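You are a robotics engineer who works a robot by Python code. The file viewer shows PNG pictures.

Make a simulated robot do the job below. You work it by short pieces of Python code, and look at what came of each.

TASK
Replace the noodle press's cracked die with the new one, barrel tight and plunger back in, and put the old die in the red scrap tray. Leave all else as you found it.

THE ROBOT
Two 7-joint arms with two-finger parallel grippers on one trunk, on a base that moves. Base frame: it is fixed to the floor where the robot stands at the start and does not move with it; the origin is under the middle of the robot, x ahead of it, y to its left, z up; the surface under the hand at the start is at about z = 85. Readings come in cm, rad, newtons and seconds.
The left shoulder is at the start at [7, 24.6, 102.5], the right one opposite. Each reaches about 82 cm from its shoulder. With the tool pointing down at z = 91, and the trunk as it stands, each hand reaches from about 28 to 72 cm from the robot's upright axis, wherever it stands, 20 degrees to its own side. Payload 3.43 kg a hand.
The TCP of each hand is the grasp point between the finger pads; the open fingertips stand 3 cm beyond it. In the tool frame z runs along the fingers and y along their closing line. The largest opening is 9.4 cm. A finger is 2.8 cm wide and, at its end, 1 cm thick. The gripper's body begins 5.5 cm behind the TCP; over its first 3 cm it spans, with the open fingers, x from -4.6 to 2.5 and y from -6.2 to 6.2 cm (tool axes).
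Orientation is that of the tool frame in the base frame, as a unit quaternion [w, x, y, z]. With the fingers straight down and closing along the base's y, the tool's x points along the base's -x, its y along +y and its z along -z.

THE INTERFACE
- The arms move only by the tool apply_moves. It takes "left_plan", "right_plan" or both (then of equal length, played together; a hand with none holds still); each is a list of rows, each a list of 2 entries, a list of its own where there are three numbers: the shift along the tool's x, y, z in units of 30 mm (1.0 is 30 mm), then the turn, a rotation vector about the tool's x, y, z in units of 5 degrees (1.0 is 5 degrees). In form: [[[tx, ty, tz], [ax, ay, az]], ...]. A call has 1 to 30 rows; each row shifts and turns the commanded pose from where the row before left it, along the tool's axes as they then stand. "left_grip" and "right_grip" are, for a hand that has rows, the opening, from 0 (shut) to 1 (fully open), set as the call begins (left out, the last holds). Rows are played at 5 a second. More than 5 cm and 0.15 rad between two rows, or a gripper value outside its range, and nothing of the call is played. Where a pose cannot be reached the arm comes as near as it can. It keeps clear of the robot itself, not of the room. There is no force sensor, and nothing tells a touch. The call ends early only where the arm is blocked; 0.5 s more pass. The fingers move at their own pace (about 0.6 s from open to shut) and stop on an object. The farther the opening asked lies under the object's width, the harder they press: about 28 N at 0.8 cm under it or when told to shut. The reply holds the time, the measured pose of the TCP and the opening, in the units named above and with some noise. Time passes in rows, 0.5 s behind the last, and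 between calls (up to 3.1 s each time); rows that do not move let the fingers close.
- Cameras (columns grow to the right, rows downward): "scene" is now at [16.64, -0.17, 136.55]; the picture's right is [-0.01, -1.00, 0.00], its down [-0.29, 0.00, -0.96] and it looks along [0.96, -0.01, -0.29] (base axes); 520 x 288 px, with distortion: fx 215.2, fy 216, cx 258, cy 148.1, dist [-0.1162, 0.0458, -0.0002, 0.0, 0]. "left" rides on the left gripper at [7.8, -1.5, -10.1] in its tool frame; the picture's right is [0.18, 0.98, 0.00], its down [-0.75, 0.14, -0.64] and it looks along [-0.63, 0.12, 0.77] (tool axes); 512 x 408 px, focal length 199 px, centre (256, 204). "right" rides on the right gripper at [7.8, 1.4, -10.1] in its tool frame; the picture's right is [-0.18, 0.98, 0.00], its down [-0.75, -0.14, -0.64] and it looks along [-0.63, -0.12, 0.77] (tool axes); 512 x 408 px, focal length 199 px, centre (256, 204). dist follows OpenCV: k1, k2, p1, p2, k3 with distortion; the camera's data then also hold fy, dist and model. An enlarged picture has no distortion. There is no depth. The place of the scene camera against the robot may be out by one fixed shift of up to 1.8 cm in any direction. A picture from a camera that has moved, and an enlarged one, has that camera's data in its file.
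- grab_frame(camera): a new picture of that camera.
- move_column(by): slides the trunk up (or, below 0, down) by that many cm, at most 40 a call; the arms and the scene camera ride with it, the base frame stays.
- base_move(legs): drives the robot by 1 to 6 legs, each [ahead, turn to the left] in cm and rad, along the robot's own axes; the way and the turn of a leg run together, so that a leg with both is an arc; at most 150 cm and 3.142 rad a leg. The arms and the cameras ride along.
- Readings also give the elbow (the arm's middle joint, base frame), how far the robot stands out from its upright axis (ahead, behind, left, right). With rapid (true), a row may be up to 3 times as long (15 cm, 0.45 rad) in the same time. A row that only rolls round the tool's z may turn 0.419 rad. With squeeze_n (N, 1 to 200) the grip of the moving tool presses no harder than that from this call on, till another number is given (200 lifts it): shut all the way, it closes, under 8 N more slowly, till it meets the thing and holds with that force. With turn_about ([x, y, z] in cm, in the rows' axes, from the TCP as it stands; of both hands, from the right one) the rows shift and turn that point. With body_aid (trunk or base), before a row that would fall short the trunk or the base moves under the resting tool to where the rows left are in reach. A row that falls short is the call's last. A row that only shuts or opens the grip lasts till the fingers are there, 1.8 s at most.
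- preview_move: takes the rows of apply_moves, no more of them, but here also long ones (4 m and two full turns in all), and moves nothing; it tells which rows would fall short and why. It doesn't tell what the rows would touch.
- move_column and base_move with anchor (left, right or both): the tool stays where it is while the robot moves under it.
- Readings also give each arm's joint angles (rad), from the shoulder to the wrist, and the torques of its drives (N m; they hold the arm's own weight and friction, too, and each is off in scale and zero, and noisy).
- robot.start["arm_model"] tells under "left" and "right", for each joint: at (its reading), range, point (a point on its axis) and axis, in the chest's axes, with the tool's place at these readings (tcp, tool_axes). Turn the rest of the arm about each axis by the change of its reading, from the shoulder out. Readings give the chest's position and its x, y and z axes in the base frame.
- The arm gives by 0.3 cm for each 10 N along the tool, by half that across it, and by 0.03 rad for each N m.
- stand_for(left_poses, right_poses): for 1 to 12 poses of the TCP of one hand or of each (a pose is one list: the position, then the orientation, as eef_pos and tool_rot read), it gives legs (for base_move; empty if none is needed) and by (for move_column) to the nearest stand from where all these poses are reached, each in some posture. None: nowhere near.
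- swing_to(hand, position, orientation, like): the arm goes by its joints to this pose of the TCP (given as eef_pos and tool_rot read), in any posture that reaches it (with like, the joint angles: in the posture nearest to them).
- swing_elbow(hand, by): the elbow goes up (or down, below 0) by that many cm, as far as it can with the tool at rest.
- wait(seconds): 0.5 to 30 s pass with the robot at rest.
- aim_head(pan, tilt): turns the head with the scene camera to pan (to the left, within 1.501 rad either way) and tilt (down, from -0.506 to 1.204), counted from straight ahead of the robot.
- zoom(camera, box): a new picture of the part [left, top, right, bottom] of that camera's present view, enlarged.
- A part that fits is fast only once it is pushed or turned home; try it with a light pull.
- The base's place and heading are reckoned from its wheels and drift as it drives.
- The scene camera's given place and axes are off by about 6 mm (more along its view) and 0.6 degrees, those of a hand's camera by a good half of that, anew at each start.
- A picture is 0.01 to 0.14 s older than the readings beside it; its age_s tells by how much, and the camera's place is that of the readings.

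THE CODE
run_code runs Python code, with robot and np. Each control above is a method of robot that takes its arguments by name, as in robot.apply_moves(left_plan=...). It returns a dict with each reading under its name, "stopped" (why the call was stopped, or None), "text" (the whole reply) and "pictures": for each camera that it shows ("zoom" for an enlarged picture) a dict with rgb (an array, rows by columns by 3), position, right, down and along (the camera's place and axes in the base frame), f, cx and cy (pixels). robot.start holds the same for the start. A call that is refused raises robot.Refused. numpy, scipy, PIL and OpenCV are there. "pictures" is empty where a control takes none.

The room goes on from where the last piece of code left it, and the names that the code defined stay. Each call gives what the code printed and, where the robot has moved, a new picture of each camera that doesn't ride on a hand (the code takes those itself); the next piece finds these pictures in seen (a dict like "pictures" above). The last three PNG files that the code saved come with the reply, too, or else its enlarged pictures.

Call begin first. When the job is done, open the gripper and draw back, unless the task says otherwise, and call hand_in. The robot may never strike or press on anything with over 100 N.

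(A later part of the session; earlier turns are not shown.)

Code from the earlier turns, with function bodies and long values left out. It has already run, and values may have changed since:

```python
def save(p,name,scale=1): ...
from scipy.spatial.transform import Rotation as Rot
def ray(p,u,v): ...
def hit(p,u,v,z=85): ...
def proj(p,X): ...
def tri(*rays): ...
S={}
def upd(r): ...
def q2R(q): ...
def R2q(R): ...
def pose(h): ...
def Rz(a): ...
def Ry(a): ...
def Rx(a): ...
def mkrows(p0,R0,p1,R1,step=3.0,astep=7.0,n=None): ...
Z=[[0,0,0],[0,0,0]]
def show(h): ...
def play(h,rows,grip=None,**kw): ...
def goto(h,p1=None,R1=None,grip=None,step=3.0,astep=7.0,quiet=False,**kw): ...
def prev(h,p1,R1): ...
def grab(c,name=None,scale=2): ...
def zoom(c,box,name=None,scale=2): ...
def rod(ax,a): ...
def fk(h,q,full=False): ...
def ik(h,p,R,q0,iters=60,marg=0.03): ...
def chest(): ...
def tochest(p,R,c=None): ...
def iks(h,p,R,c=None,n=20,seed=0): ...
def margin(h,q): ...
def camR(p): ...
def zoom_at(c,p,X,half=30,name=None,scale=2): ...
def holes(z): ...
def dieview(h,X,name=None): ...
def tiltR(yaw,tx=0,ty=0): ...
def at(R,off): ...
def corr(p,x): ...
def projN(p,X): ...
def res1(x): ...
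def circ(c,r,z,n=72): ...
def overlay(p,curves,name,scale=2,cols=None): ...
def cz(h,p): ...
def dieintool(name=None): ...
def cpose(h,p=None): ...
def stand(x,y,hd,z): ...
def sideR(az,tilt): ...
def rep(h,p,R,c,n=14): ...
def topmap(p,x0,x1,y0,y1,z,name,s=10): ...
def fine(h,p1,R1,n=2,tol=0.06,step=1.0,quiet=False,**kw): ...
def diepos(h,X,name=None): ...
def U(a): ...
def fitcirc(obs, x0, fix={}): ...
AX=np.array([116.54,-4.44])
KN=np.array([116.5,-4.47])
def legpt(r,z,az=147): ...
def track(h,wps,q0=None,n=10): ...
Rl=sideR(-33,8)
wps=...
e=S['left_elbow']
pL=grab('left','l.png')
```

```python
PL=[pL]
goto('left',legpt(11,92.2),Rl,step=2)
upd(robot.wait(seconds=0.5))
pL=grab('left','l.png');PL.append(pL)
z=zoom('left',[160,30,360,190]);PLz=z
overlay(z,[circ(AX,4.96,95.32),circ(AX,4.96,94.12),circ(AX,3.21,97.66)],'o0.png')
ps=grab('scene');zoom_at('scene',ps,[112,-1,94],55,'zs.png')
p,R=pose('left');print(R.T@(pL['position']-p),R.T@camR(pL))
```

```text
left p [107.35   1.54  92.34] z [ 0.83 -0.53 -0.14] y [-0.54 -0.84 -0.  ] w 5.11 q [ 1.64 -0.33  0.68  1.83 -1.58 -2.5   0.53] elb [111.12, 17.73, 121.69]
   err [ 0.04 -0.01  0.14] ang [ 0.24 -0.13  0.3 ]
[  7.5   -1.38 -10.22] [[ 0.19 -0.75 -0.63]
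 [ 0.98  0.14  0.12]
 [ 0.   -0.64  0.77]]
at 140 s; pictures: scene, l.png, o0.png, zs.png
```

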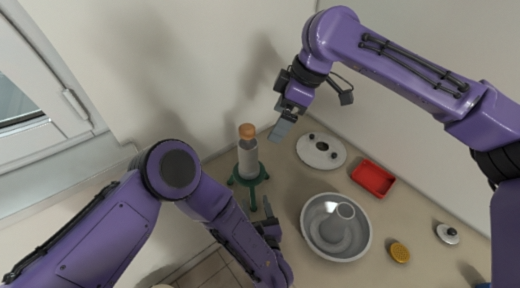

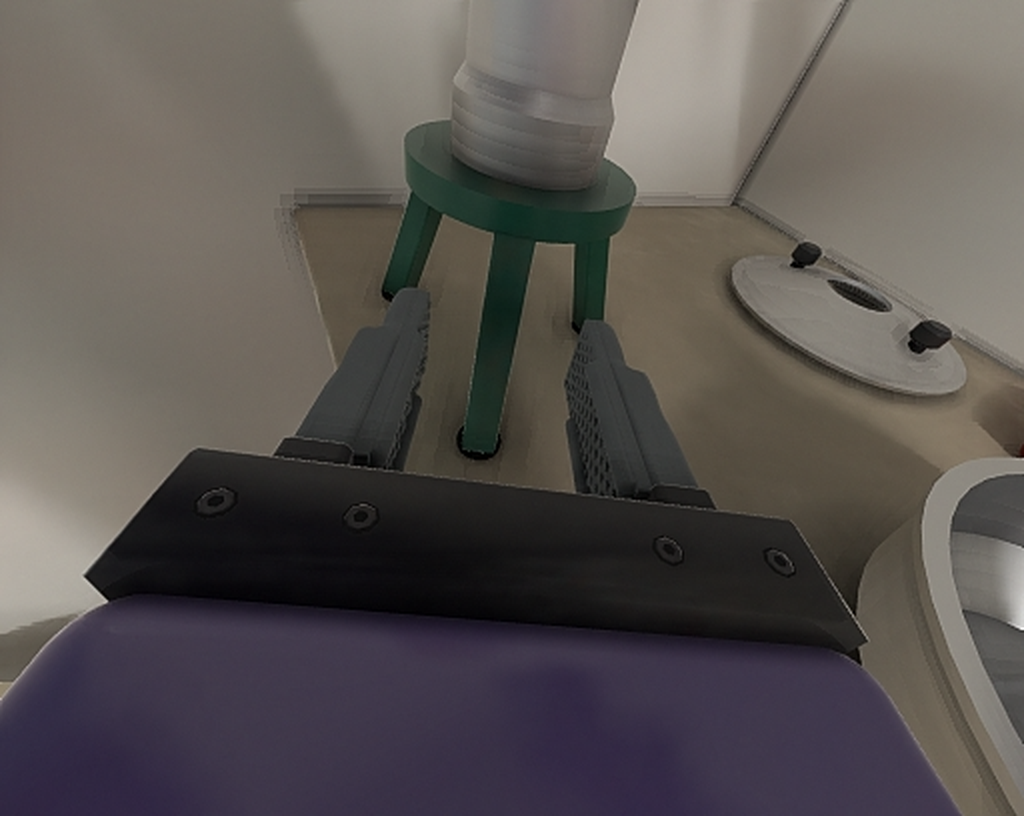

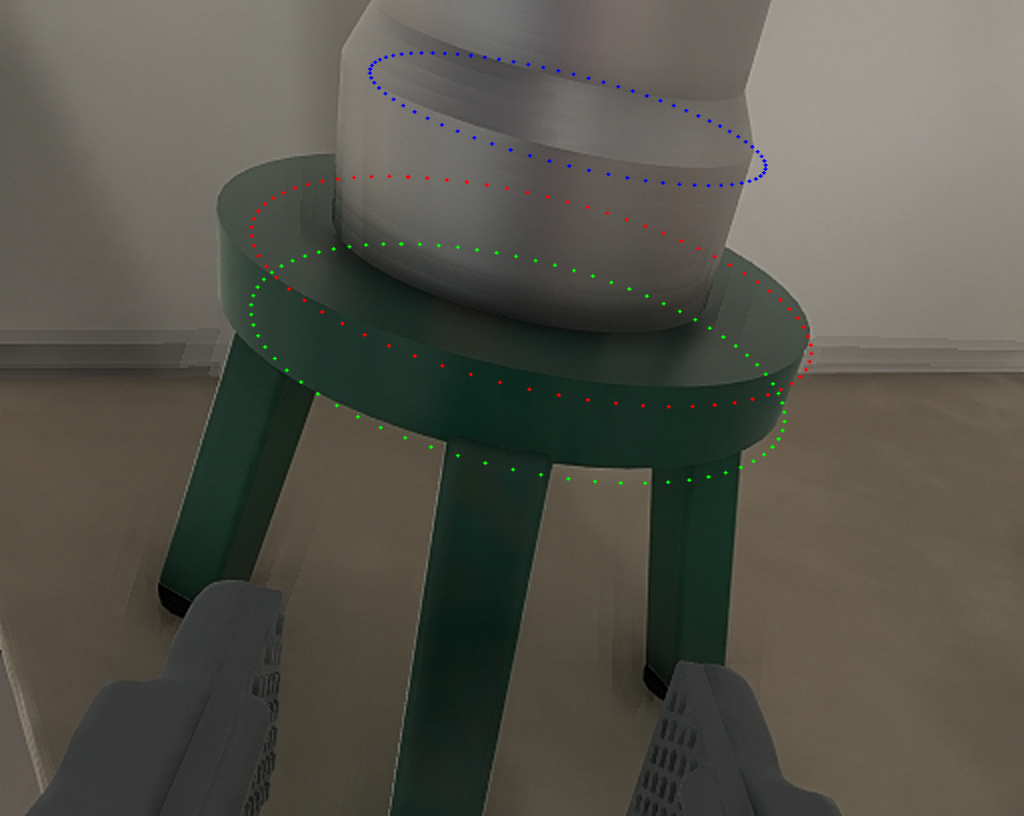

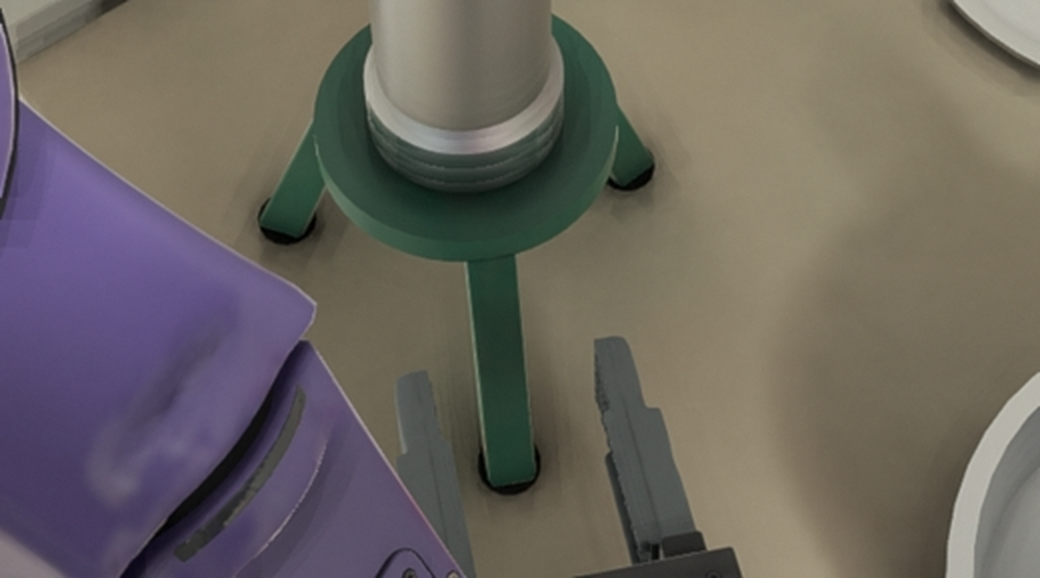

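```python
goto('left',legpt(8,91.5),Rl,step=1,grip=0.4)
goto('left',legpt(6.2,91.3),Rl,step=0.7)
upd(robot.wait(seconds=0.5))
pL=grab('left');z=zoom('left',[176,90,336,218],'l.png');PL.append(pL)
ps=grab('scene');zoom_at('scene',ps,[112,-1,93],45,'zs.png')
p=grab('right');z=zoom_at('right',p,legpt(7,91),55,'r.png');RZ=cz('right',z)
```

```text
left p [109.79  -0.03  91.26] z [ 0.83 -0.54 -0.13] y [-0.54 -0.84 -0.  ] w 3.73 q [ 1.59 -0.24  0.68  1.77 -1.76 -2.42  0.39] elb [113.37, 18.86, 119.94]
   err [-0.04  0.05 -0.24] ang [-0.07 -0.28  0.21]
left p [111.37  -1.11  91.51] z [ 0.83 -0.54 -0.14] y [-0.55 -0.84  0.  ] w 3.73 q [ 1.61 -0.21  0.68  1.76 -1.85 -2.32  0.3 ] elb [114.05, 19.13, 120.13]
   err [ 0.03 -0.05  0.21] ang [ 0.07  0.27 -0.11]
at 143 s; pictures: scene, l.png, zs.png, r.png
```

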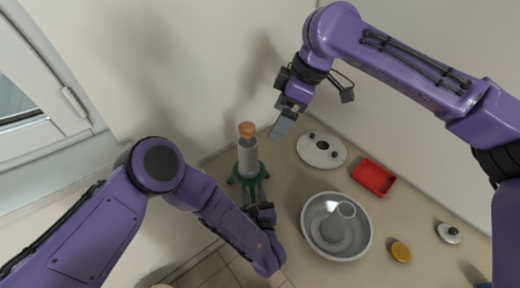

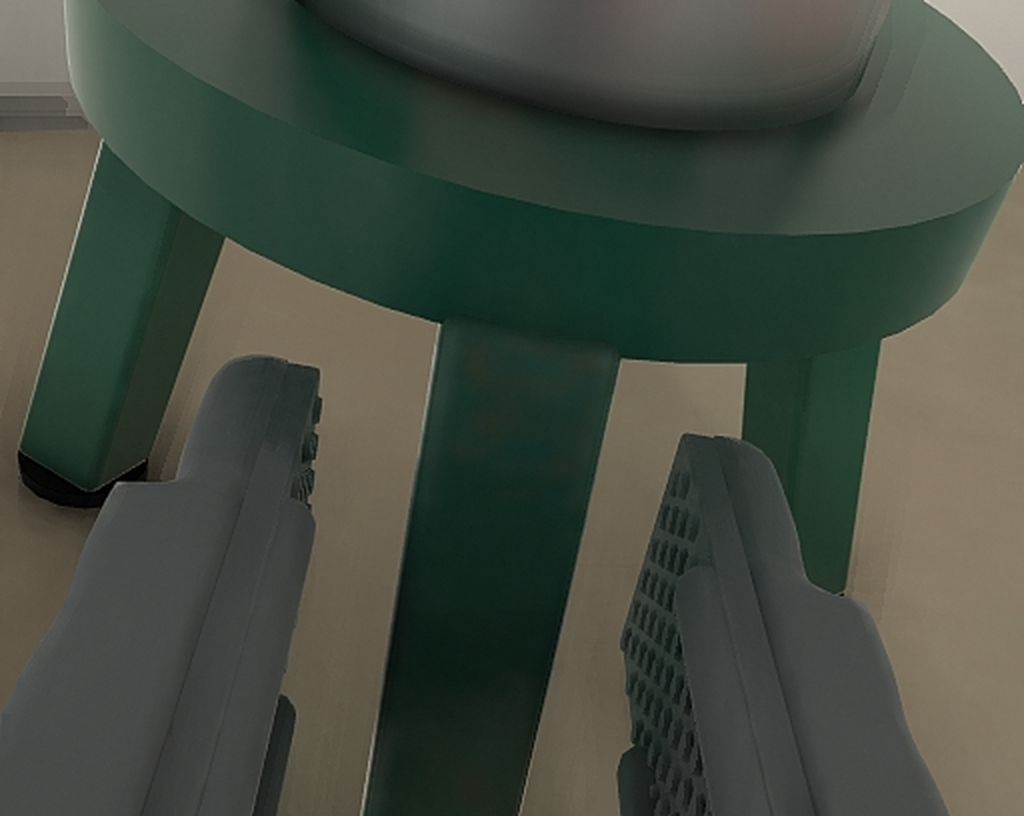

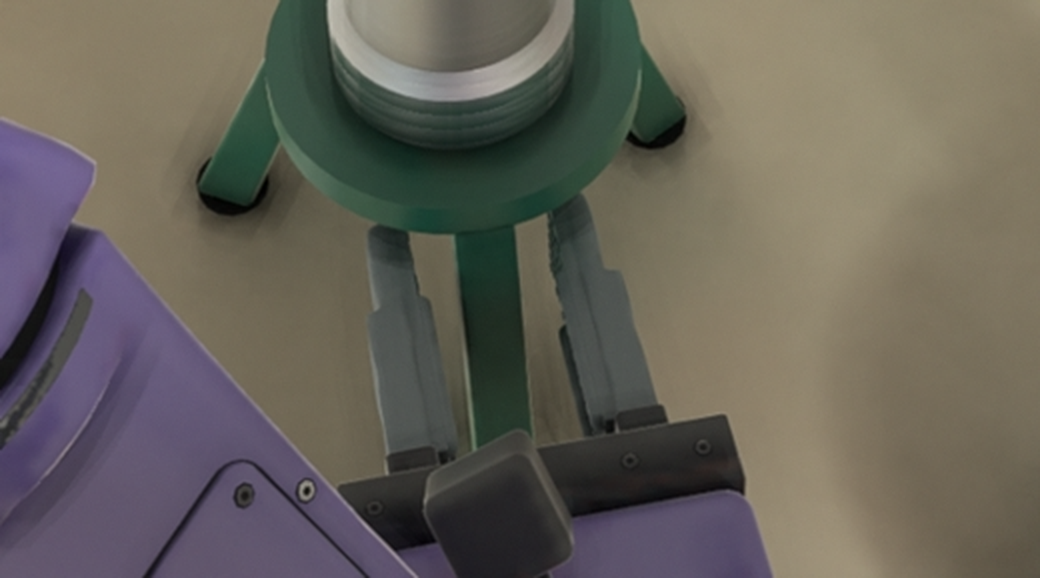

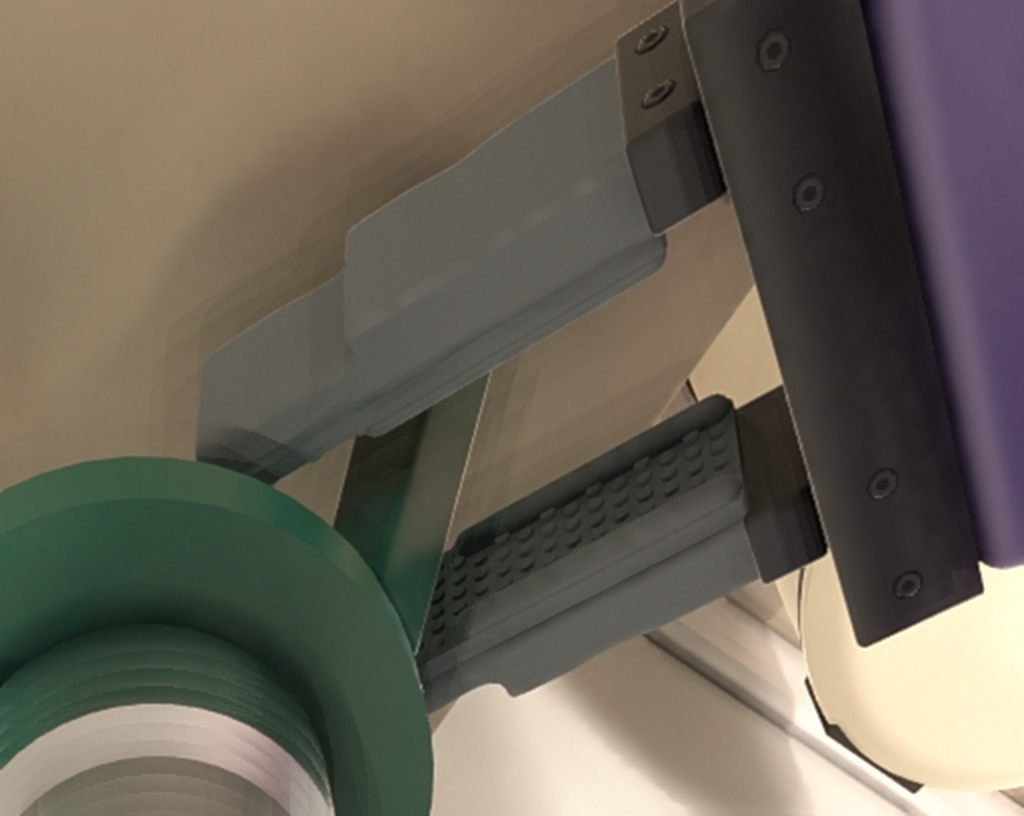

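```python
print(S['left_joint torques'])
play('left',[Z]*8,grip=0.0,squeeze_n=7);show('left');print(S['left_joint torques'])
play('left',[Z]*4,grip=0.0,squeeze_n=200);show('left');print(S['left_joint torques'])
Rk=tiltR(-10)
goto('right',[114,-6,122],Rk,grip=0.72)
goto('right',[*KN,119],Rk,step=1.5)
upd(robot.wait(seconds=0.5))
p=grab('right');z=zoom_at('right',p,[*AX,106],80);q=cz('right',z)
overlay(q,[circ(AX,2.44,108),circ(AX,4.96,95.32),circ(KN,1.25,113.6,36),circ(KN,1.95,112.8,36)],'o0.png')
zl=zoom('left',[156,0,376,175],'l.png');L0=zl
show('left')
```

```text
[12.95, -0.56, 5.75, -0.89, -0.32, -0.81, 0.15]
left p [111.34  -1.1   91.36] z [ 0.83 -0.54 -0.14] y [-0.55 -0.84  0.  ] w 2.03 q [ 1.62 -0.21  0.68  1.76 -1.85 -2.32  0.3 ] elb [114.05, 19.13, 120.13]
[12.73, 0.18, 5.7, -0.89, -0.39, -0.68, 0.18]
left p [111.34  -1.1   91.36] z [ 0.83 -0.54 -0.14] y [-0.55 -0.84 -0.  ] w 2.02 q [ 1.62 -0.21  0.68  1.76 -1.85 -2.32  0.3 ] elb [114.05, 19.13, 120.13]
[12.53, 0.17, 5.61, -1.03, -0.41, -0.72, 0.17]
right p [113.88  -6.06 121.96] z [ 0. -0. -1.] y [0.17 0.98 0.  ] w 6.74 q [ 2.13  0.21  1.36  1.24 -0.34 -2.06  1.1 ] elb [81.17, -11.07, 135.91]
   err [-0.12 -0.06 -0.04] ang [-0.01 -0.11  0.02]
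right p [116.6   -4.57 119.11] z [-0. -0. -1.] y [ 0.17  0.99 -0.  ] w 6.74 q [ 2.06  0.12  1.35  1.16 -0.4  -2.    1.08] elb [83.65, -10.0, 134.31]
   err [ 0.1  -0.1   0.11] ang [-0.1   0.12  0.24]
left p [111.34  -1.1   91.36] z [ 0.83 -0.54 -0.14] y [-0.55 -0.84 -0.  ] w 2.02 q [ 1.62 -0.21  0.68  1.76 -1.85 -2.32  0.3 ] elb [114.05, 19.13, 120.13]
at 151 s; pictures: scene, o0.png, l.png
```

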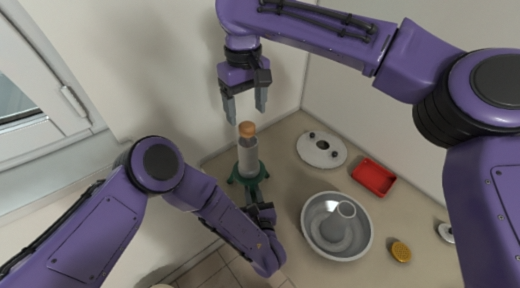

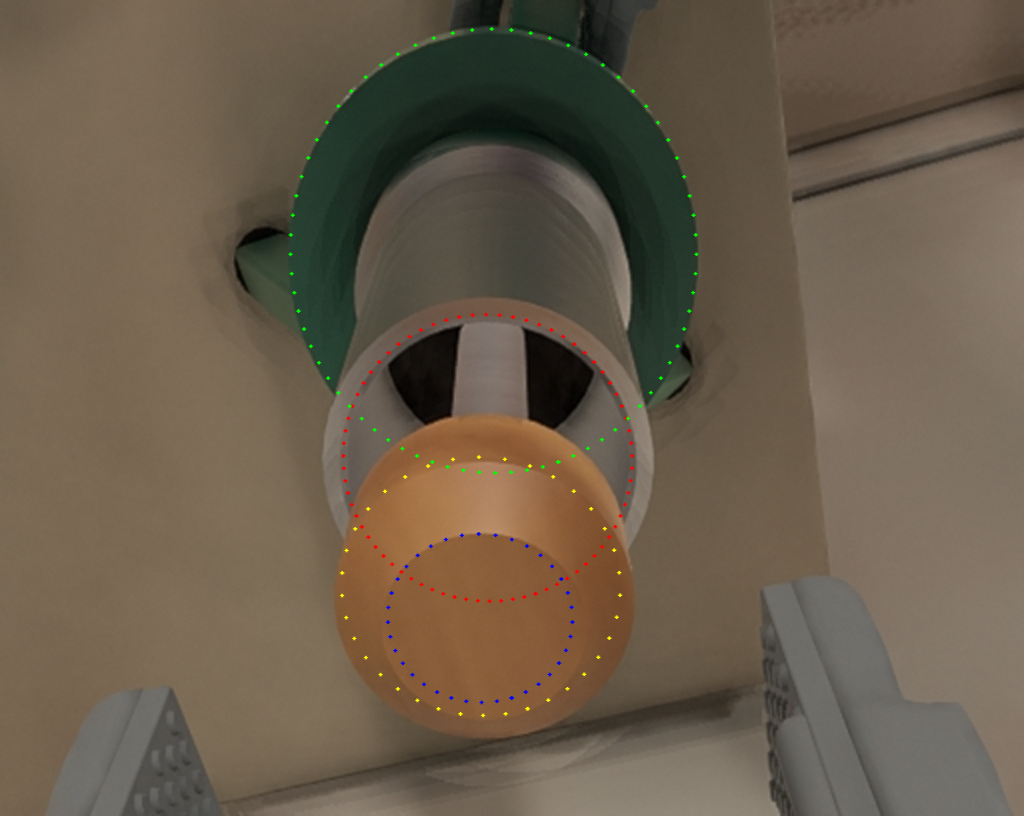

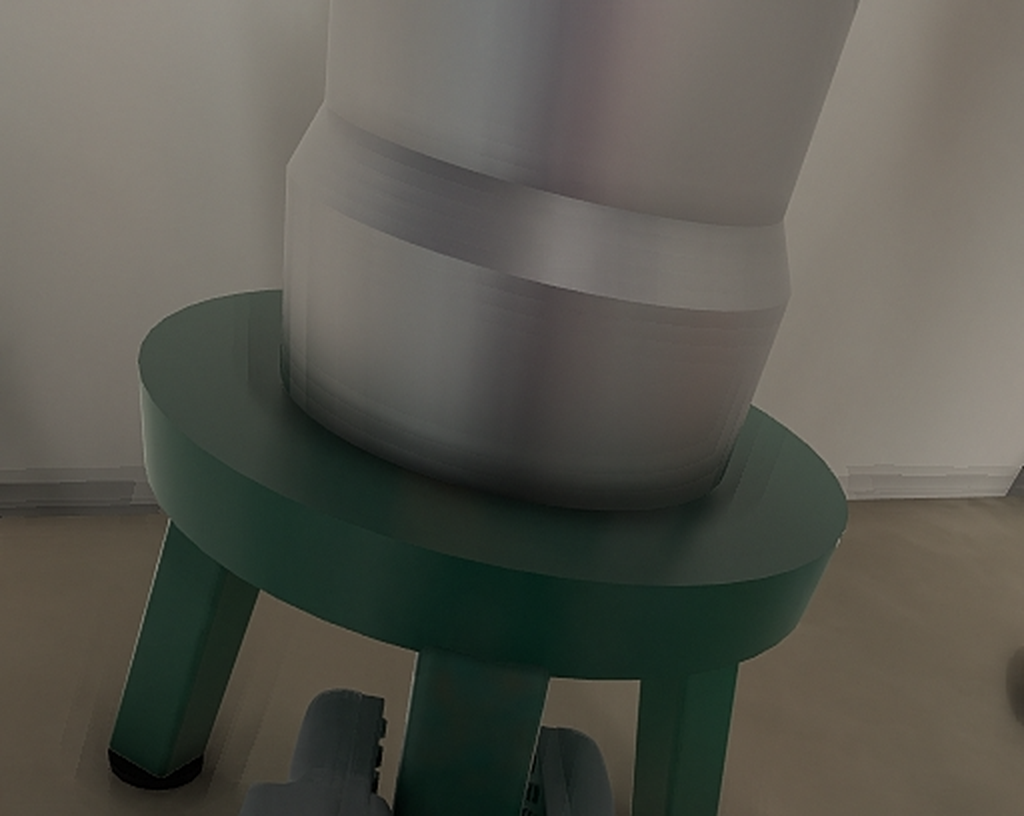

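```python
KN=np.array([116.58,-4.45])
goto('right',[*KN,114],Rk,step=1.5,quiet=True)
fine('right',[*KN,112.3],Rk)
zoom('right',[176,110,336,238],'z0.png')
play('right',[Z]*8,grip=0.0,squeeze_n=7);print(S['right_width'],cpose('right')[0],S['right_joint torques'])
play('right',[Z]*3,grip=0.0,squeeze_n=20);print(S['right_width'],cpose('right')[0],S['right_joint torques'])
K0=zoom('right',[176,110,336,238],'z1.png')
zoom('left',[196,140,316,235],'l.png')
PK=cpose('right')
```

```text
right at [116.4   -4.69 112.45] err [-0.18 -0.24  0.15] ang [ 0.   -0.24  0.11] w 6.74 tq [24.69  0.94  7.84 -5.26  0.01  0.04 -0.53]
4.17 [116.43  -4.67 112.43] [23.74, 1.44, 8.32, -4.87, -0.08, 0.1, -0.56]
4.15 [116.43  -4.67 112.43] [23.72, 0.94, 8.02, -5.07, -0.08, 0.04, -0.55]
at 158 s; pictures: scene, z0.png, z1.png, l.png
```

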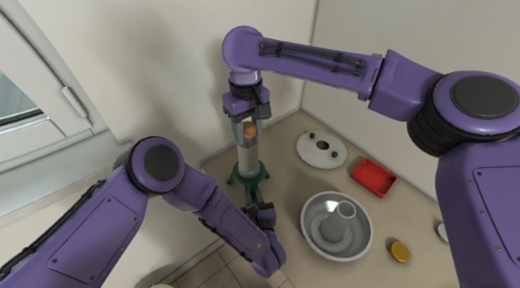

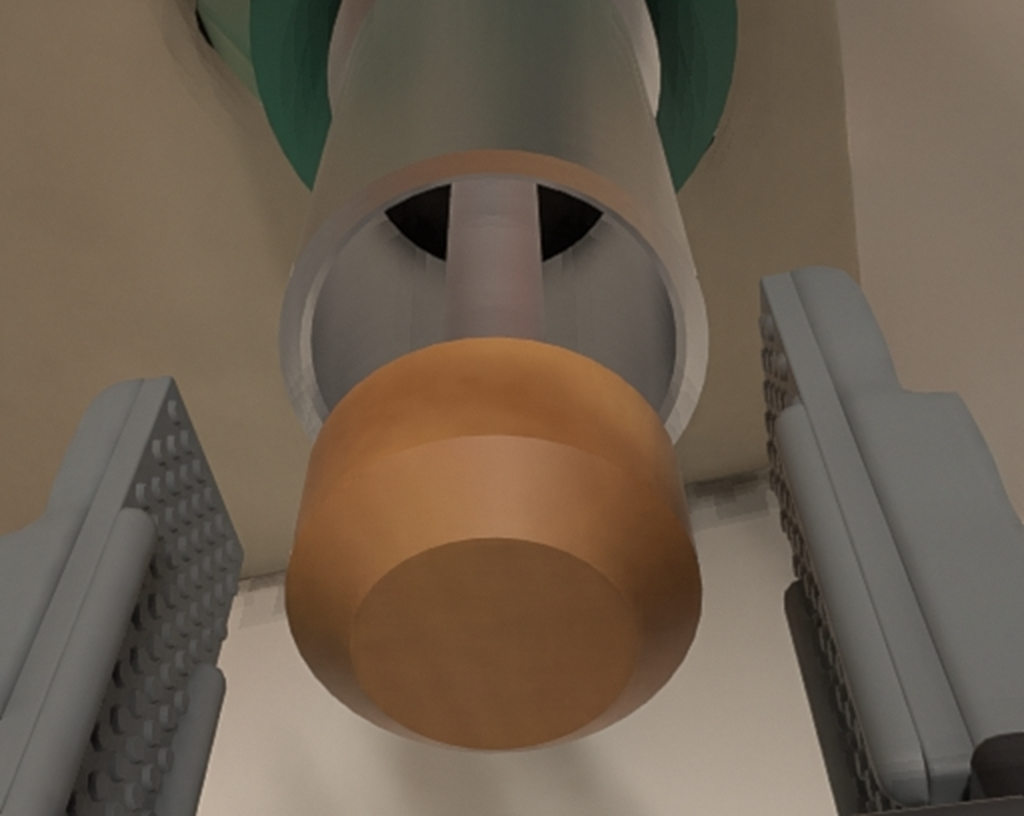

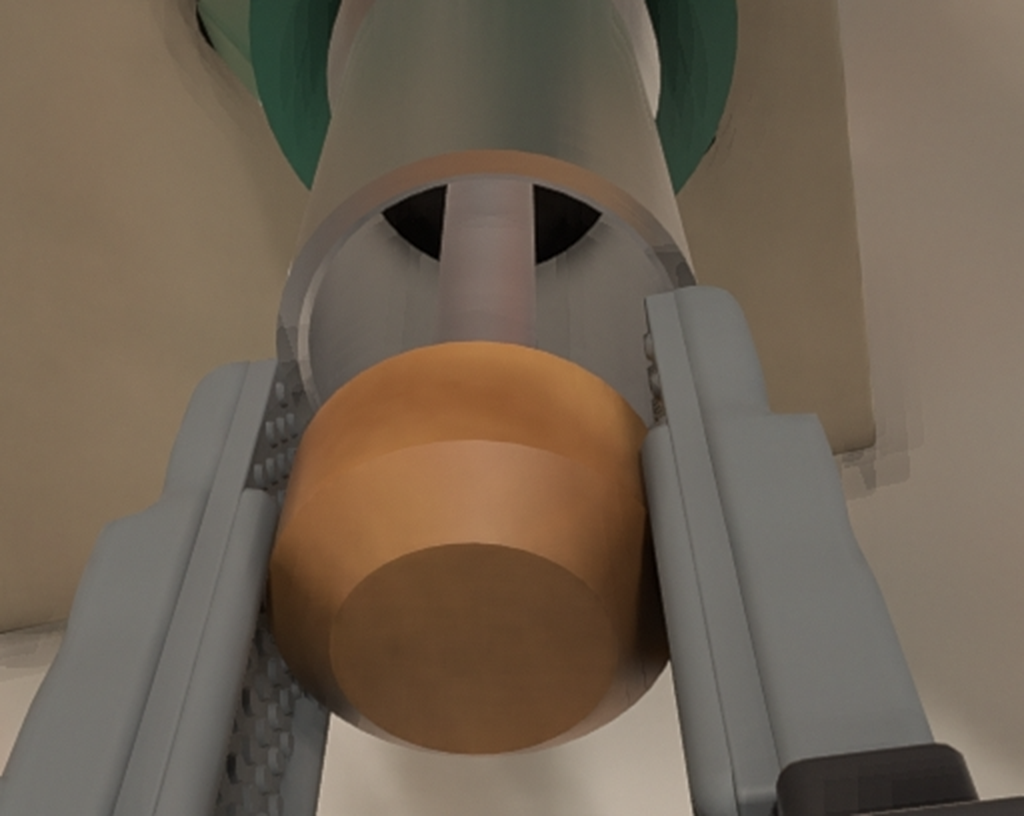

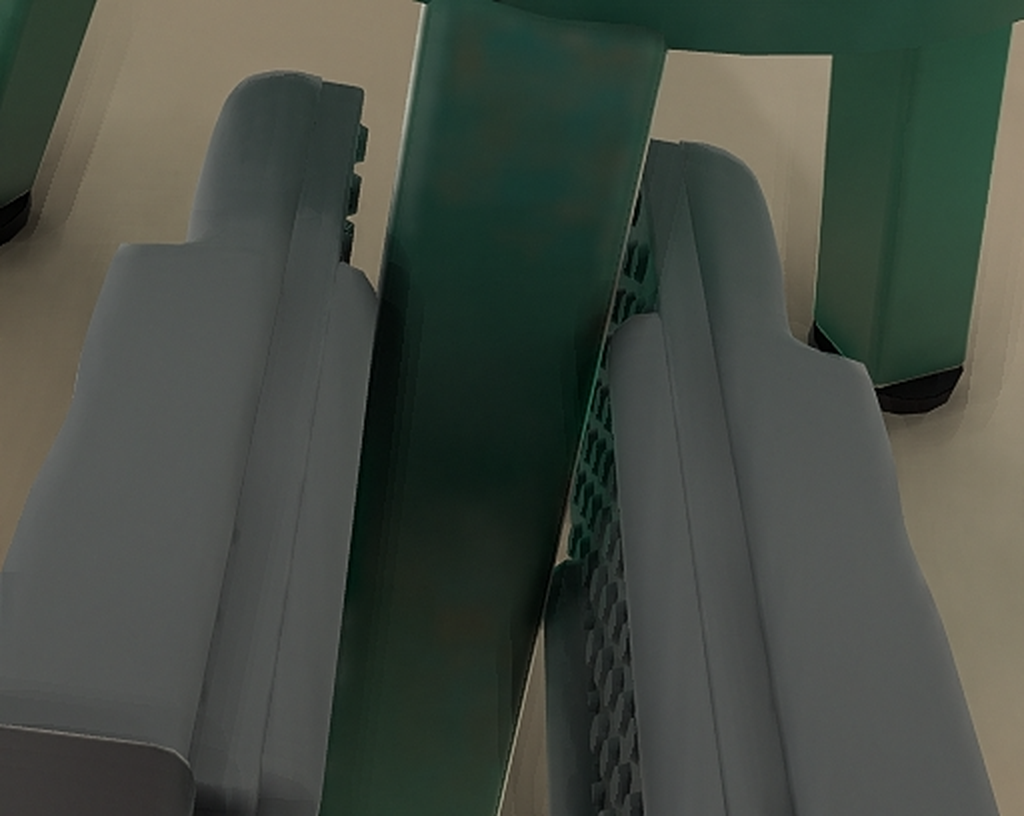

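```python
play('right',[Z]*3,grip=0.62)
def nudge(h,dp,drot=(0,0,0),n=1,hold=2,**kw):
    p,R=pose(h);R1=Rot.from_rotvec(np.radians(drot)).as_matrix()@R
    return play(h,mkrows(p,R,p+np.array(dp,float),R1,n=n)+[Z]*hold,**kw)
def fine(h,p1,R1,n=6,tol=0.08,atol=0.35,g=0.6,quiet=False,verbose=False,zw=1.0):
    p1=np.array(p1,float)
    for i in range(n+1):
        p,R=cpose(h);e=p1-p;a=np.degrees(Rot.from_matrix(R1@R.T).as_rotvec())
        if verbose: print('   ',-e,-a)
        if (np.linalg.norm(e*[1,1,zw])<tol and np.linalg.norm(a)<atol) or i==n: break
        gg=np.where(np.abs(e)>0.4,1,g)
        r=nudge(h,e*gg,a*(g if np.linalg.norm(a)<1.5 else 1),n=max(1,int(np.ceil(np.linalg.norm(e)/0.6)),int(np.ceil(np.linalg.norm(a)/4))))
        if r.get('stopped'): break
    if not quiet: print(h,'at',p,'err',-e,'ang',-a,'w',S[h+'_width'],'tq',np.array(S[h+'_joint torques']),'it',i)
fine('right',[*AX,112.3],Rk,verbose=True)
play('left',[Z]*3,grip=0.36)
play('left',[[[0,0,0.5/3],[0,0,0]]]*2+[Z]*2);show('left')
zoom('left',[196,130,316,225],'l.png')
```

```text
[-0.1  -0.23  0.12] [-0.05 -0.18  0.07]
    [ 0.16 -0.04 -0.06] [ 0.05 -0.23  0.15]
    [-0.1  -0.02  0.01] [-0.02 -0.26  0.13]
    [-0.1  -0.03  0.02] [-0.02 -0.26  0.12]
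    [ 0.03 -0.06 -0.01] [-0.36  0.17 -0.39]
    [ 0.04 -0.02  0.03] [ 0.28  0.05 -0.03]
right at [116.58  -4.46 112.33] err [ 0.04 -0.02  0.03] ang [ 0.28  0.05 -0.03] w 5.86 tq [24.47  1.57  8.78 -4.74 -0.09  0.15 -0.53] it 5
left p [112.16  -1.64  91.37] z [ 0.83 -0.54 -0.14] y [-0.54 -0.84  0.  ] w 3.42 q [ 1.62 -0.21  0.67  1.74 -1.88 -2.27  0.27] elb [114.03, 19.23, 120.57]
at 164 s; pictures: scene, l.png
```

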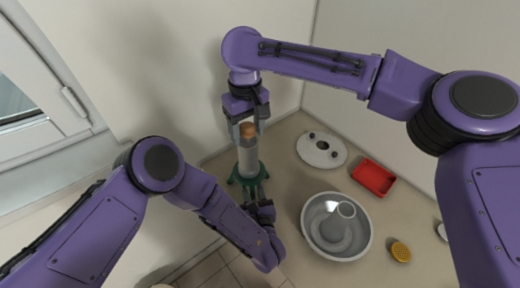

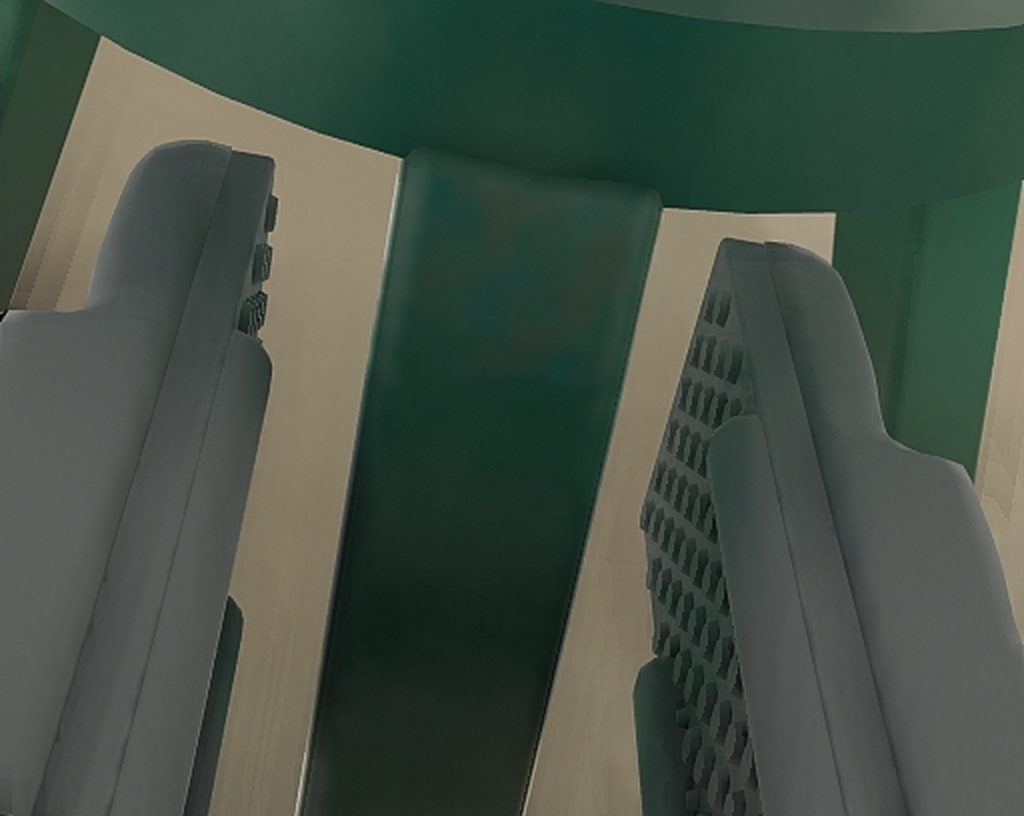

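```python
play('left',[Z]*8,grip=0.0,squeeze_n=7)
play('left',[Z]*3,grip=0.0,squeeze_n=200);show('left');print(S['left_joint torques'])
L0=zoom('left',[146,0,386,191],'l.png')
play('right',[Z]*8,grip=0.0,squeeze_n=7)
play('right',[Z]*3,grip=0.0,squeeze_n=22);PK=cpose('right');print(S['right_width'],PK[0],S['right_joint torques'])
K0=zoom('right',[176,110,336,238],'z0.png');K0=cz('right',K0)
nudge('right',[0,0,3],n=6);print(S['right_width'],cpose('right')[0],S['right_joint torques'],S['left_joint torques'])
zoom('right',[176,90,336,218],'z1.png')
```

```text
left p [112.25  -1.76  91.21] z [ 0.83 -0.54 -0.15] y [-0.55 -0.84 -0.  ] w 2.06 q [ 1.63 -0.21  0.66  1.74 -1.89 -2.26  0.27] elb [114.15, 19.1, 120.84]
[14.4, -0.12, 6.74, -1.72, -1.01, -1.2, 0.19]
4.18 [116.71  -4.31 112.22] [23.36, 0.35, 8.03, -4.57, 0.19, 0.19, -0.57]
4.18 [116.71  -4.48 115.32] [24.32, 1.47, 8.51, -5.64, -0.01, 0.03, -0.6] [14.87, -0.71, 6.64, -2.42, -1.01, -1.64, 0.23]
at 174 s; pictures: scene, l.png, z0.png, z1.png
```

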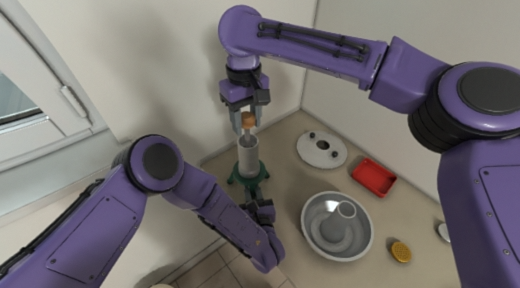

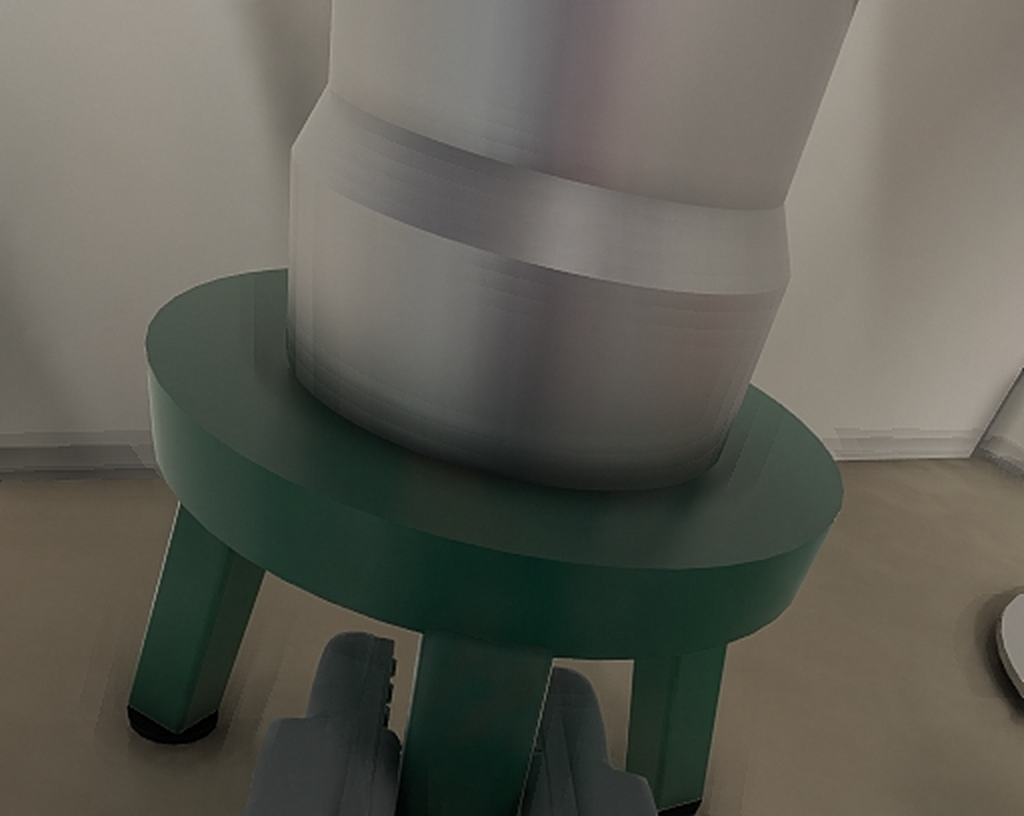

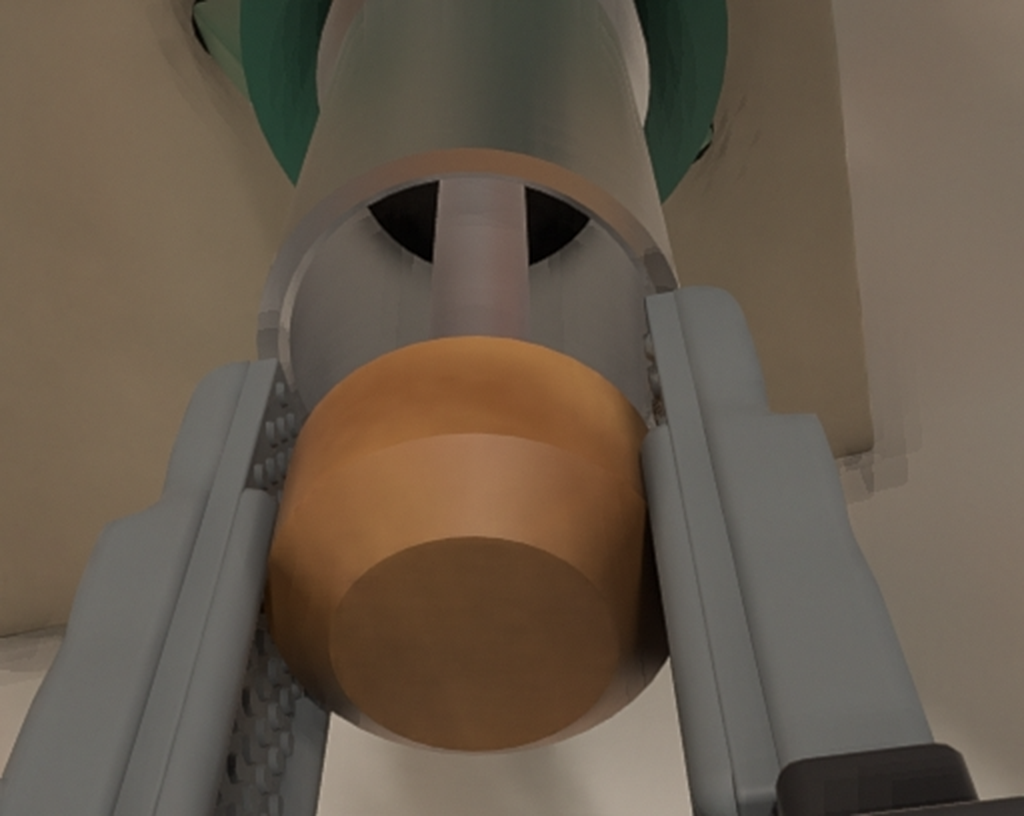

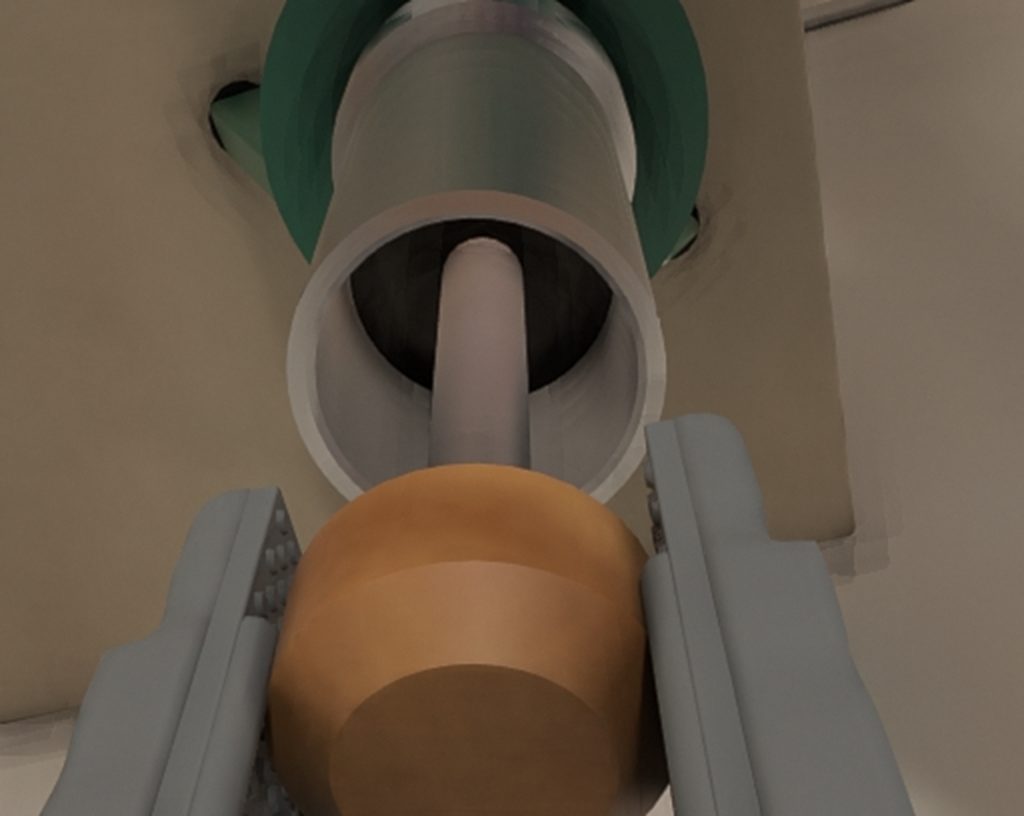

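```python
nudge('right',[-0.1,0,4],n=6);print(S['right_width'],cpose('right')[0],S['right_joint torques'],S['left_joint torques'])
zoom('right',[196,80,316,175],'z0.png')
p=cpose('right')[0]
nudge('right',[(AX[0]-p[0])*0.6,(AX[1]-p[1])*0.6,6],n=8);print(S['right_width'],cpose('right')[0],S['right_joint torques'],S['left_joint torques'])
K1=cz('right',zoom('right',[196,60,316,155],'z1.png'));PK1=cpose('right')
robot.aim_head(pan=0.0,tilt=0.7)
ps=grab('scene');ZS=zoom_at('scene',ps,[*AX,113],75,'zs.png')
```

```text
4.16 [116.54  -4.52 119.47] [25.4, 2.64, 8.02, -5.33, 0.08, 0.05, -0.55] [15.34, -0.06, 6.42, -2.5, -1.13, -1.49, 0.24]
4.16 [116.5   -4.35 125.35] [25.01, 2.32, 6.68, -5.54, 0.0, 0.01, -0.53] [15.01, -0.16, 6.9, -2.15, -1.34, -1.14, 0.01]
at 179 s; pictures: scene, z0.png, z1.png, zs.png
```

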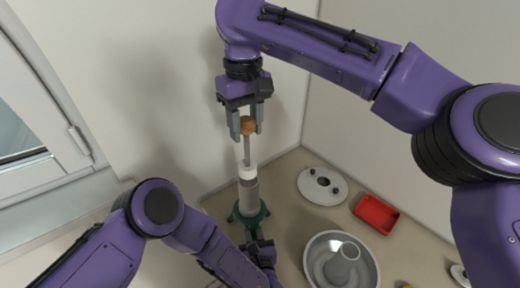

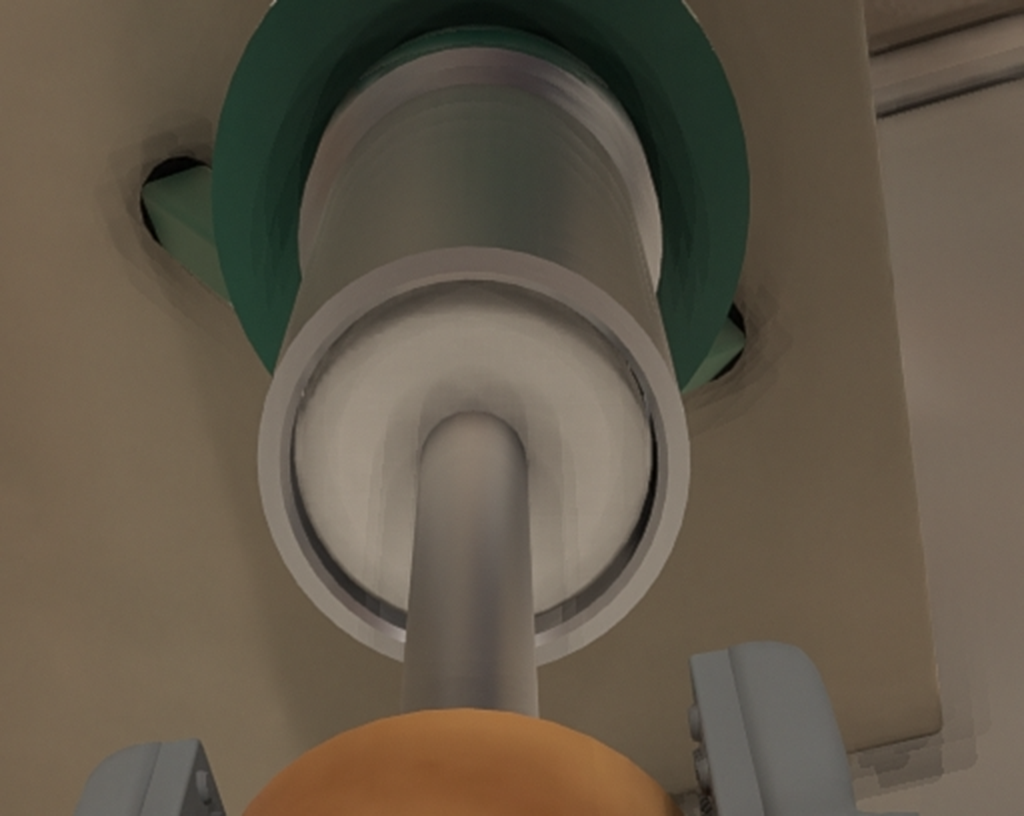

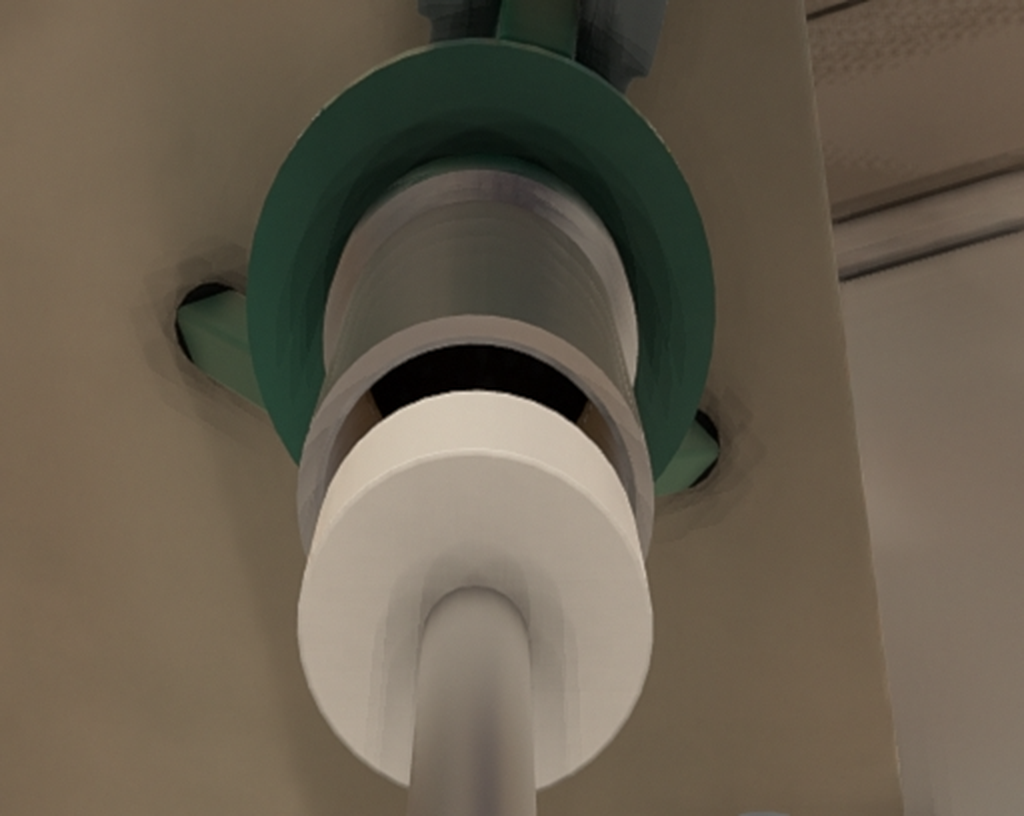

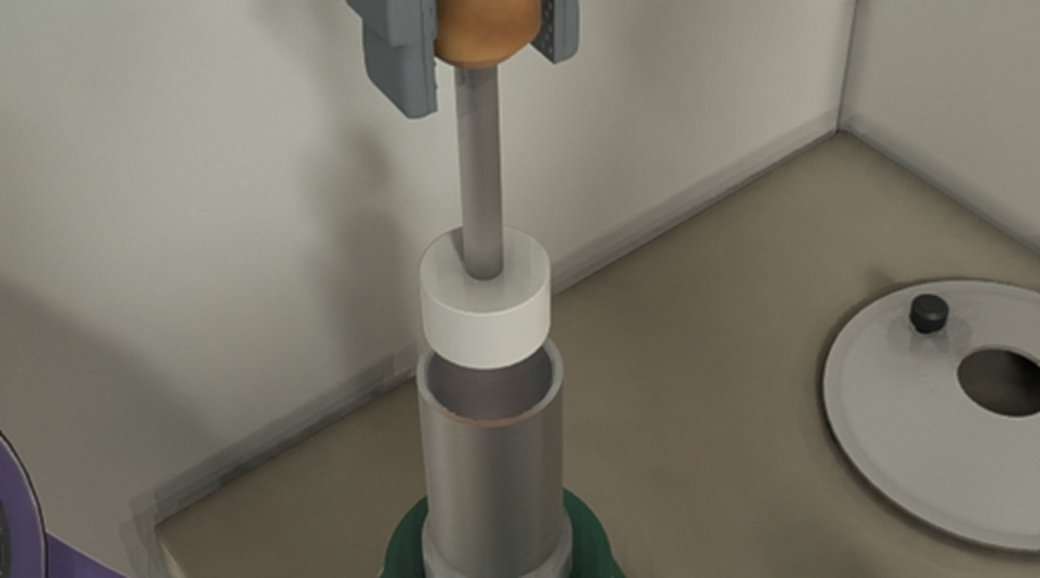

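```python
for r_ in [2.2,2.25,2.3]:
    t=fitcirc([(K1,[(299,620),(653,630),(476,451),(400,781),(550,786),(350,508),(600,508)])],[116.5,-4.4,113.5,r_],fix={3:r_})
    b=fitcirc([(K1,[(476,390),(400,411),(560,414)])],[t[0],t[1],111,r_],fix={0:t[0],1:t[1],3:r_})
# scene camera: shift so the rim matches, then piston
rs=fitcirc([(ZS,[(418,378),(563,372),(490,428),(440,412),(545,408)])],[116.5,-4.4,108,2.75],fix={3:2.75})
for r_ in [2.25]:
    t=fitcirc([(ZS,[(420,270),(551,268),(486,311),(440,298),(533,298),(445,234),(525,234)])],[rs[0],rs[1],113.5,r_],fix={0:rs[0]})
    b=fitcirc([(ZS,[(488,369),(440,354),(535,354)])],[t[0],t[1],111,t[3]],fix={0:t[0],1:t[1],3:t[3]})
print(PK1[0])
```

```text
[116.22  -4.19 114.54   2.2 ] rms px 0.93
[116.22  -4.19 111.71   2.2 ] rms px 0.2
[116.38  -4.26 114.06   2.25] rms px 0.92
[116.38  -4.26 111.16   2.25] rms px 0.18
[116.55  -4.32 113.59   2.3 ] rms px 0.93
[116.55  -4.32 110.64   2.3 ] rms px 0.18
[116.67  -3.02 109.34   2.75] rms px 0.32
[116.67  -2.99 114.83   2.25] rms px 0.81
[116.67  -2.99 111.92   2.25] rms px 0.37
[116.5   -4.35 125.35]
at 179 s; pictures: none, as the robot has not moved
```

```python
PLG=np.array([107.0,-18.5])
goto('right',[*PLG,124],Rk,step=2)
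goto('right',[*PLG,103],Rk,step=2)
fine('right',[*PLG,100.8],Rk,n=3,tol=0.2)
robot.aim_head(pan=-0.1,tilt=0.85)
ps=grab('scene');zoom_at('scene',ps,[*PLG,92],70,'zs.png')
zoom('right',[196,60,316,155],'z1.png')
```

```text
right p [106.99 -18.67 123.85] z [-0.  0. -1.] y [0.18 0.98 0.  ] w 4.16 q [ 2.11  0.5   1.36  1.26 -0.34 -2.22  0.96] elb [74.64, -15.77, 135.03]
   err [-0.01 -0.17 -0.15] ang [ 0.25  0.21 -0.21]
right p [107.19 -18.44 102.86] z [ 0. -0. -1.] y [ 0.17  0.99 -0.  ] w 4.16 q [ 1.75  0.61  1.35  1.51 -0.87 -1.76  0.83] elb [73.64, -19.27, 125.15]
   err [ 0.19  0.06 -0.14] ang [-0.13 -0.22  0.36]
right at [106.96 -18.51 100.7 ] err [-0.04 -0.01 -0.1 ] ang [-0.17 -0.05 -0.13] w 4.16 tq [25.98 -1.34 10.62 -3.47 -0.06  0.13 -0.53] it 2
at 188 s; pictures: scene, zs.png, z1.png
```

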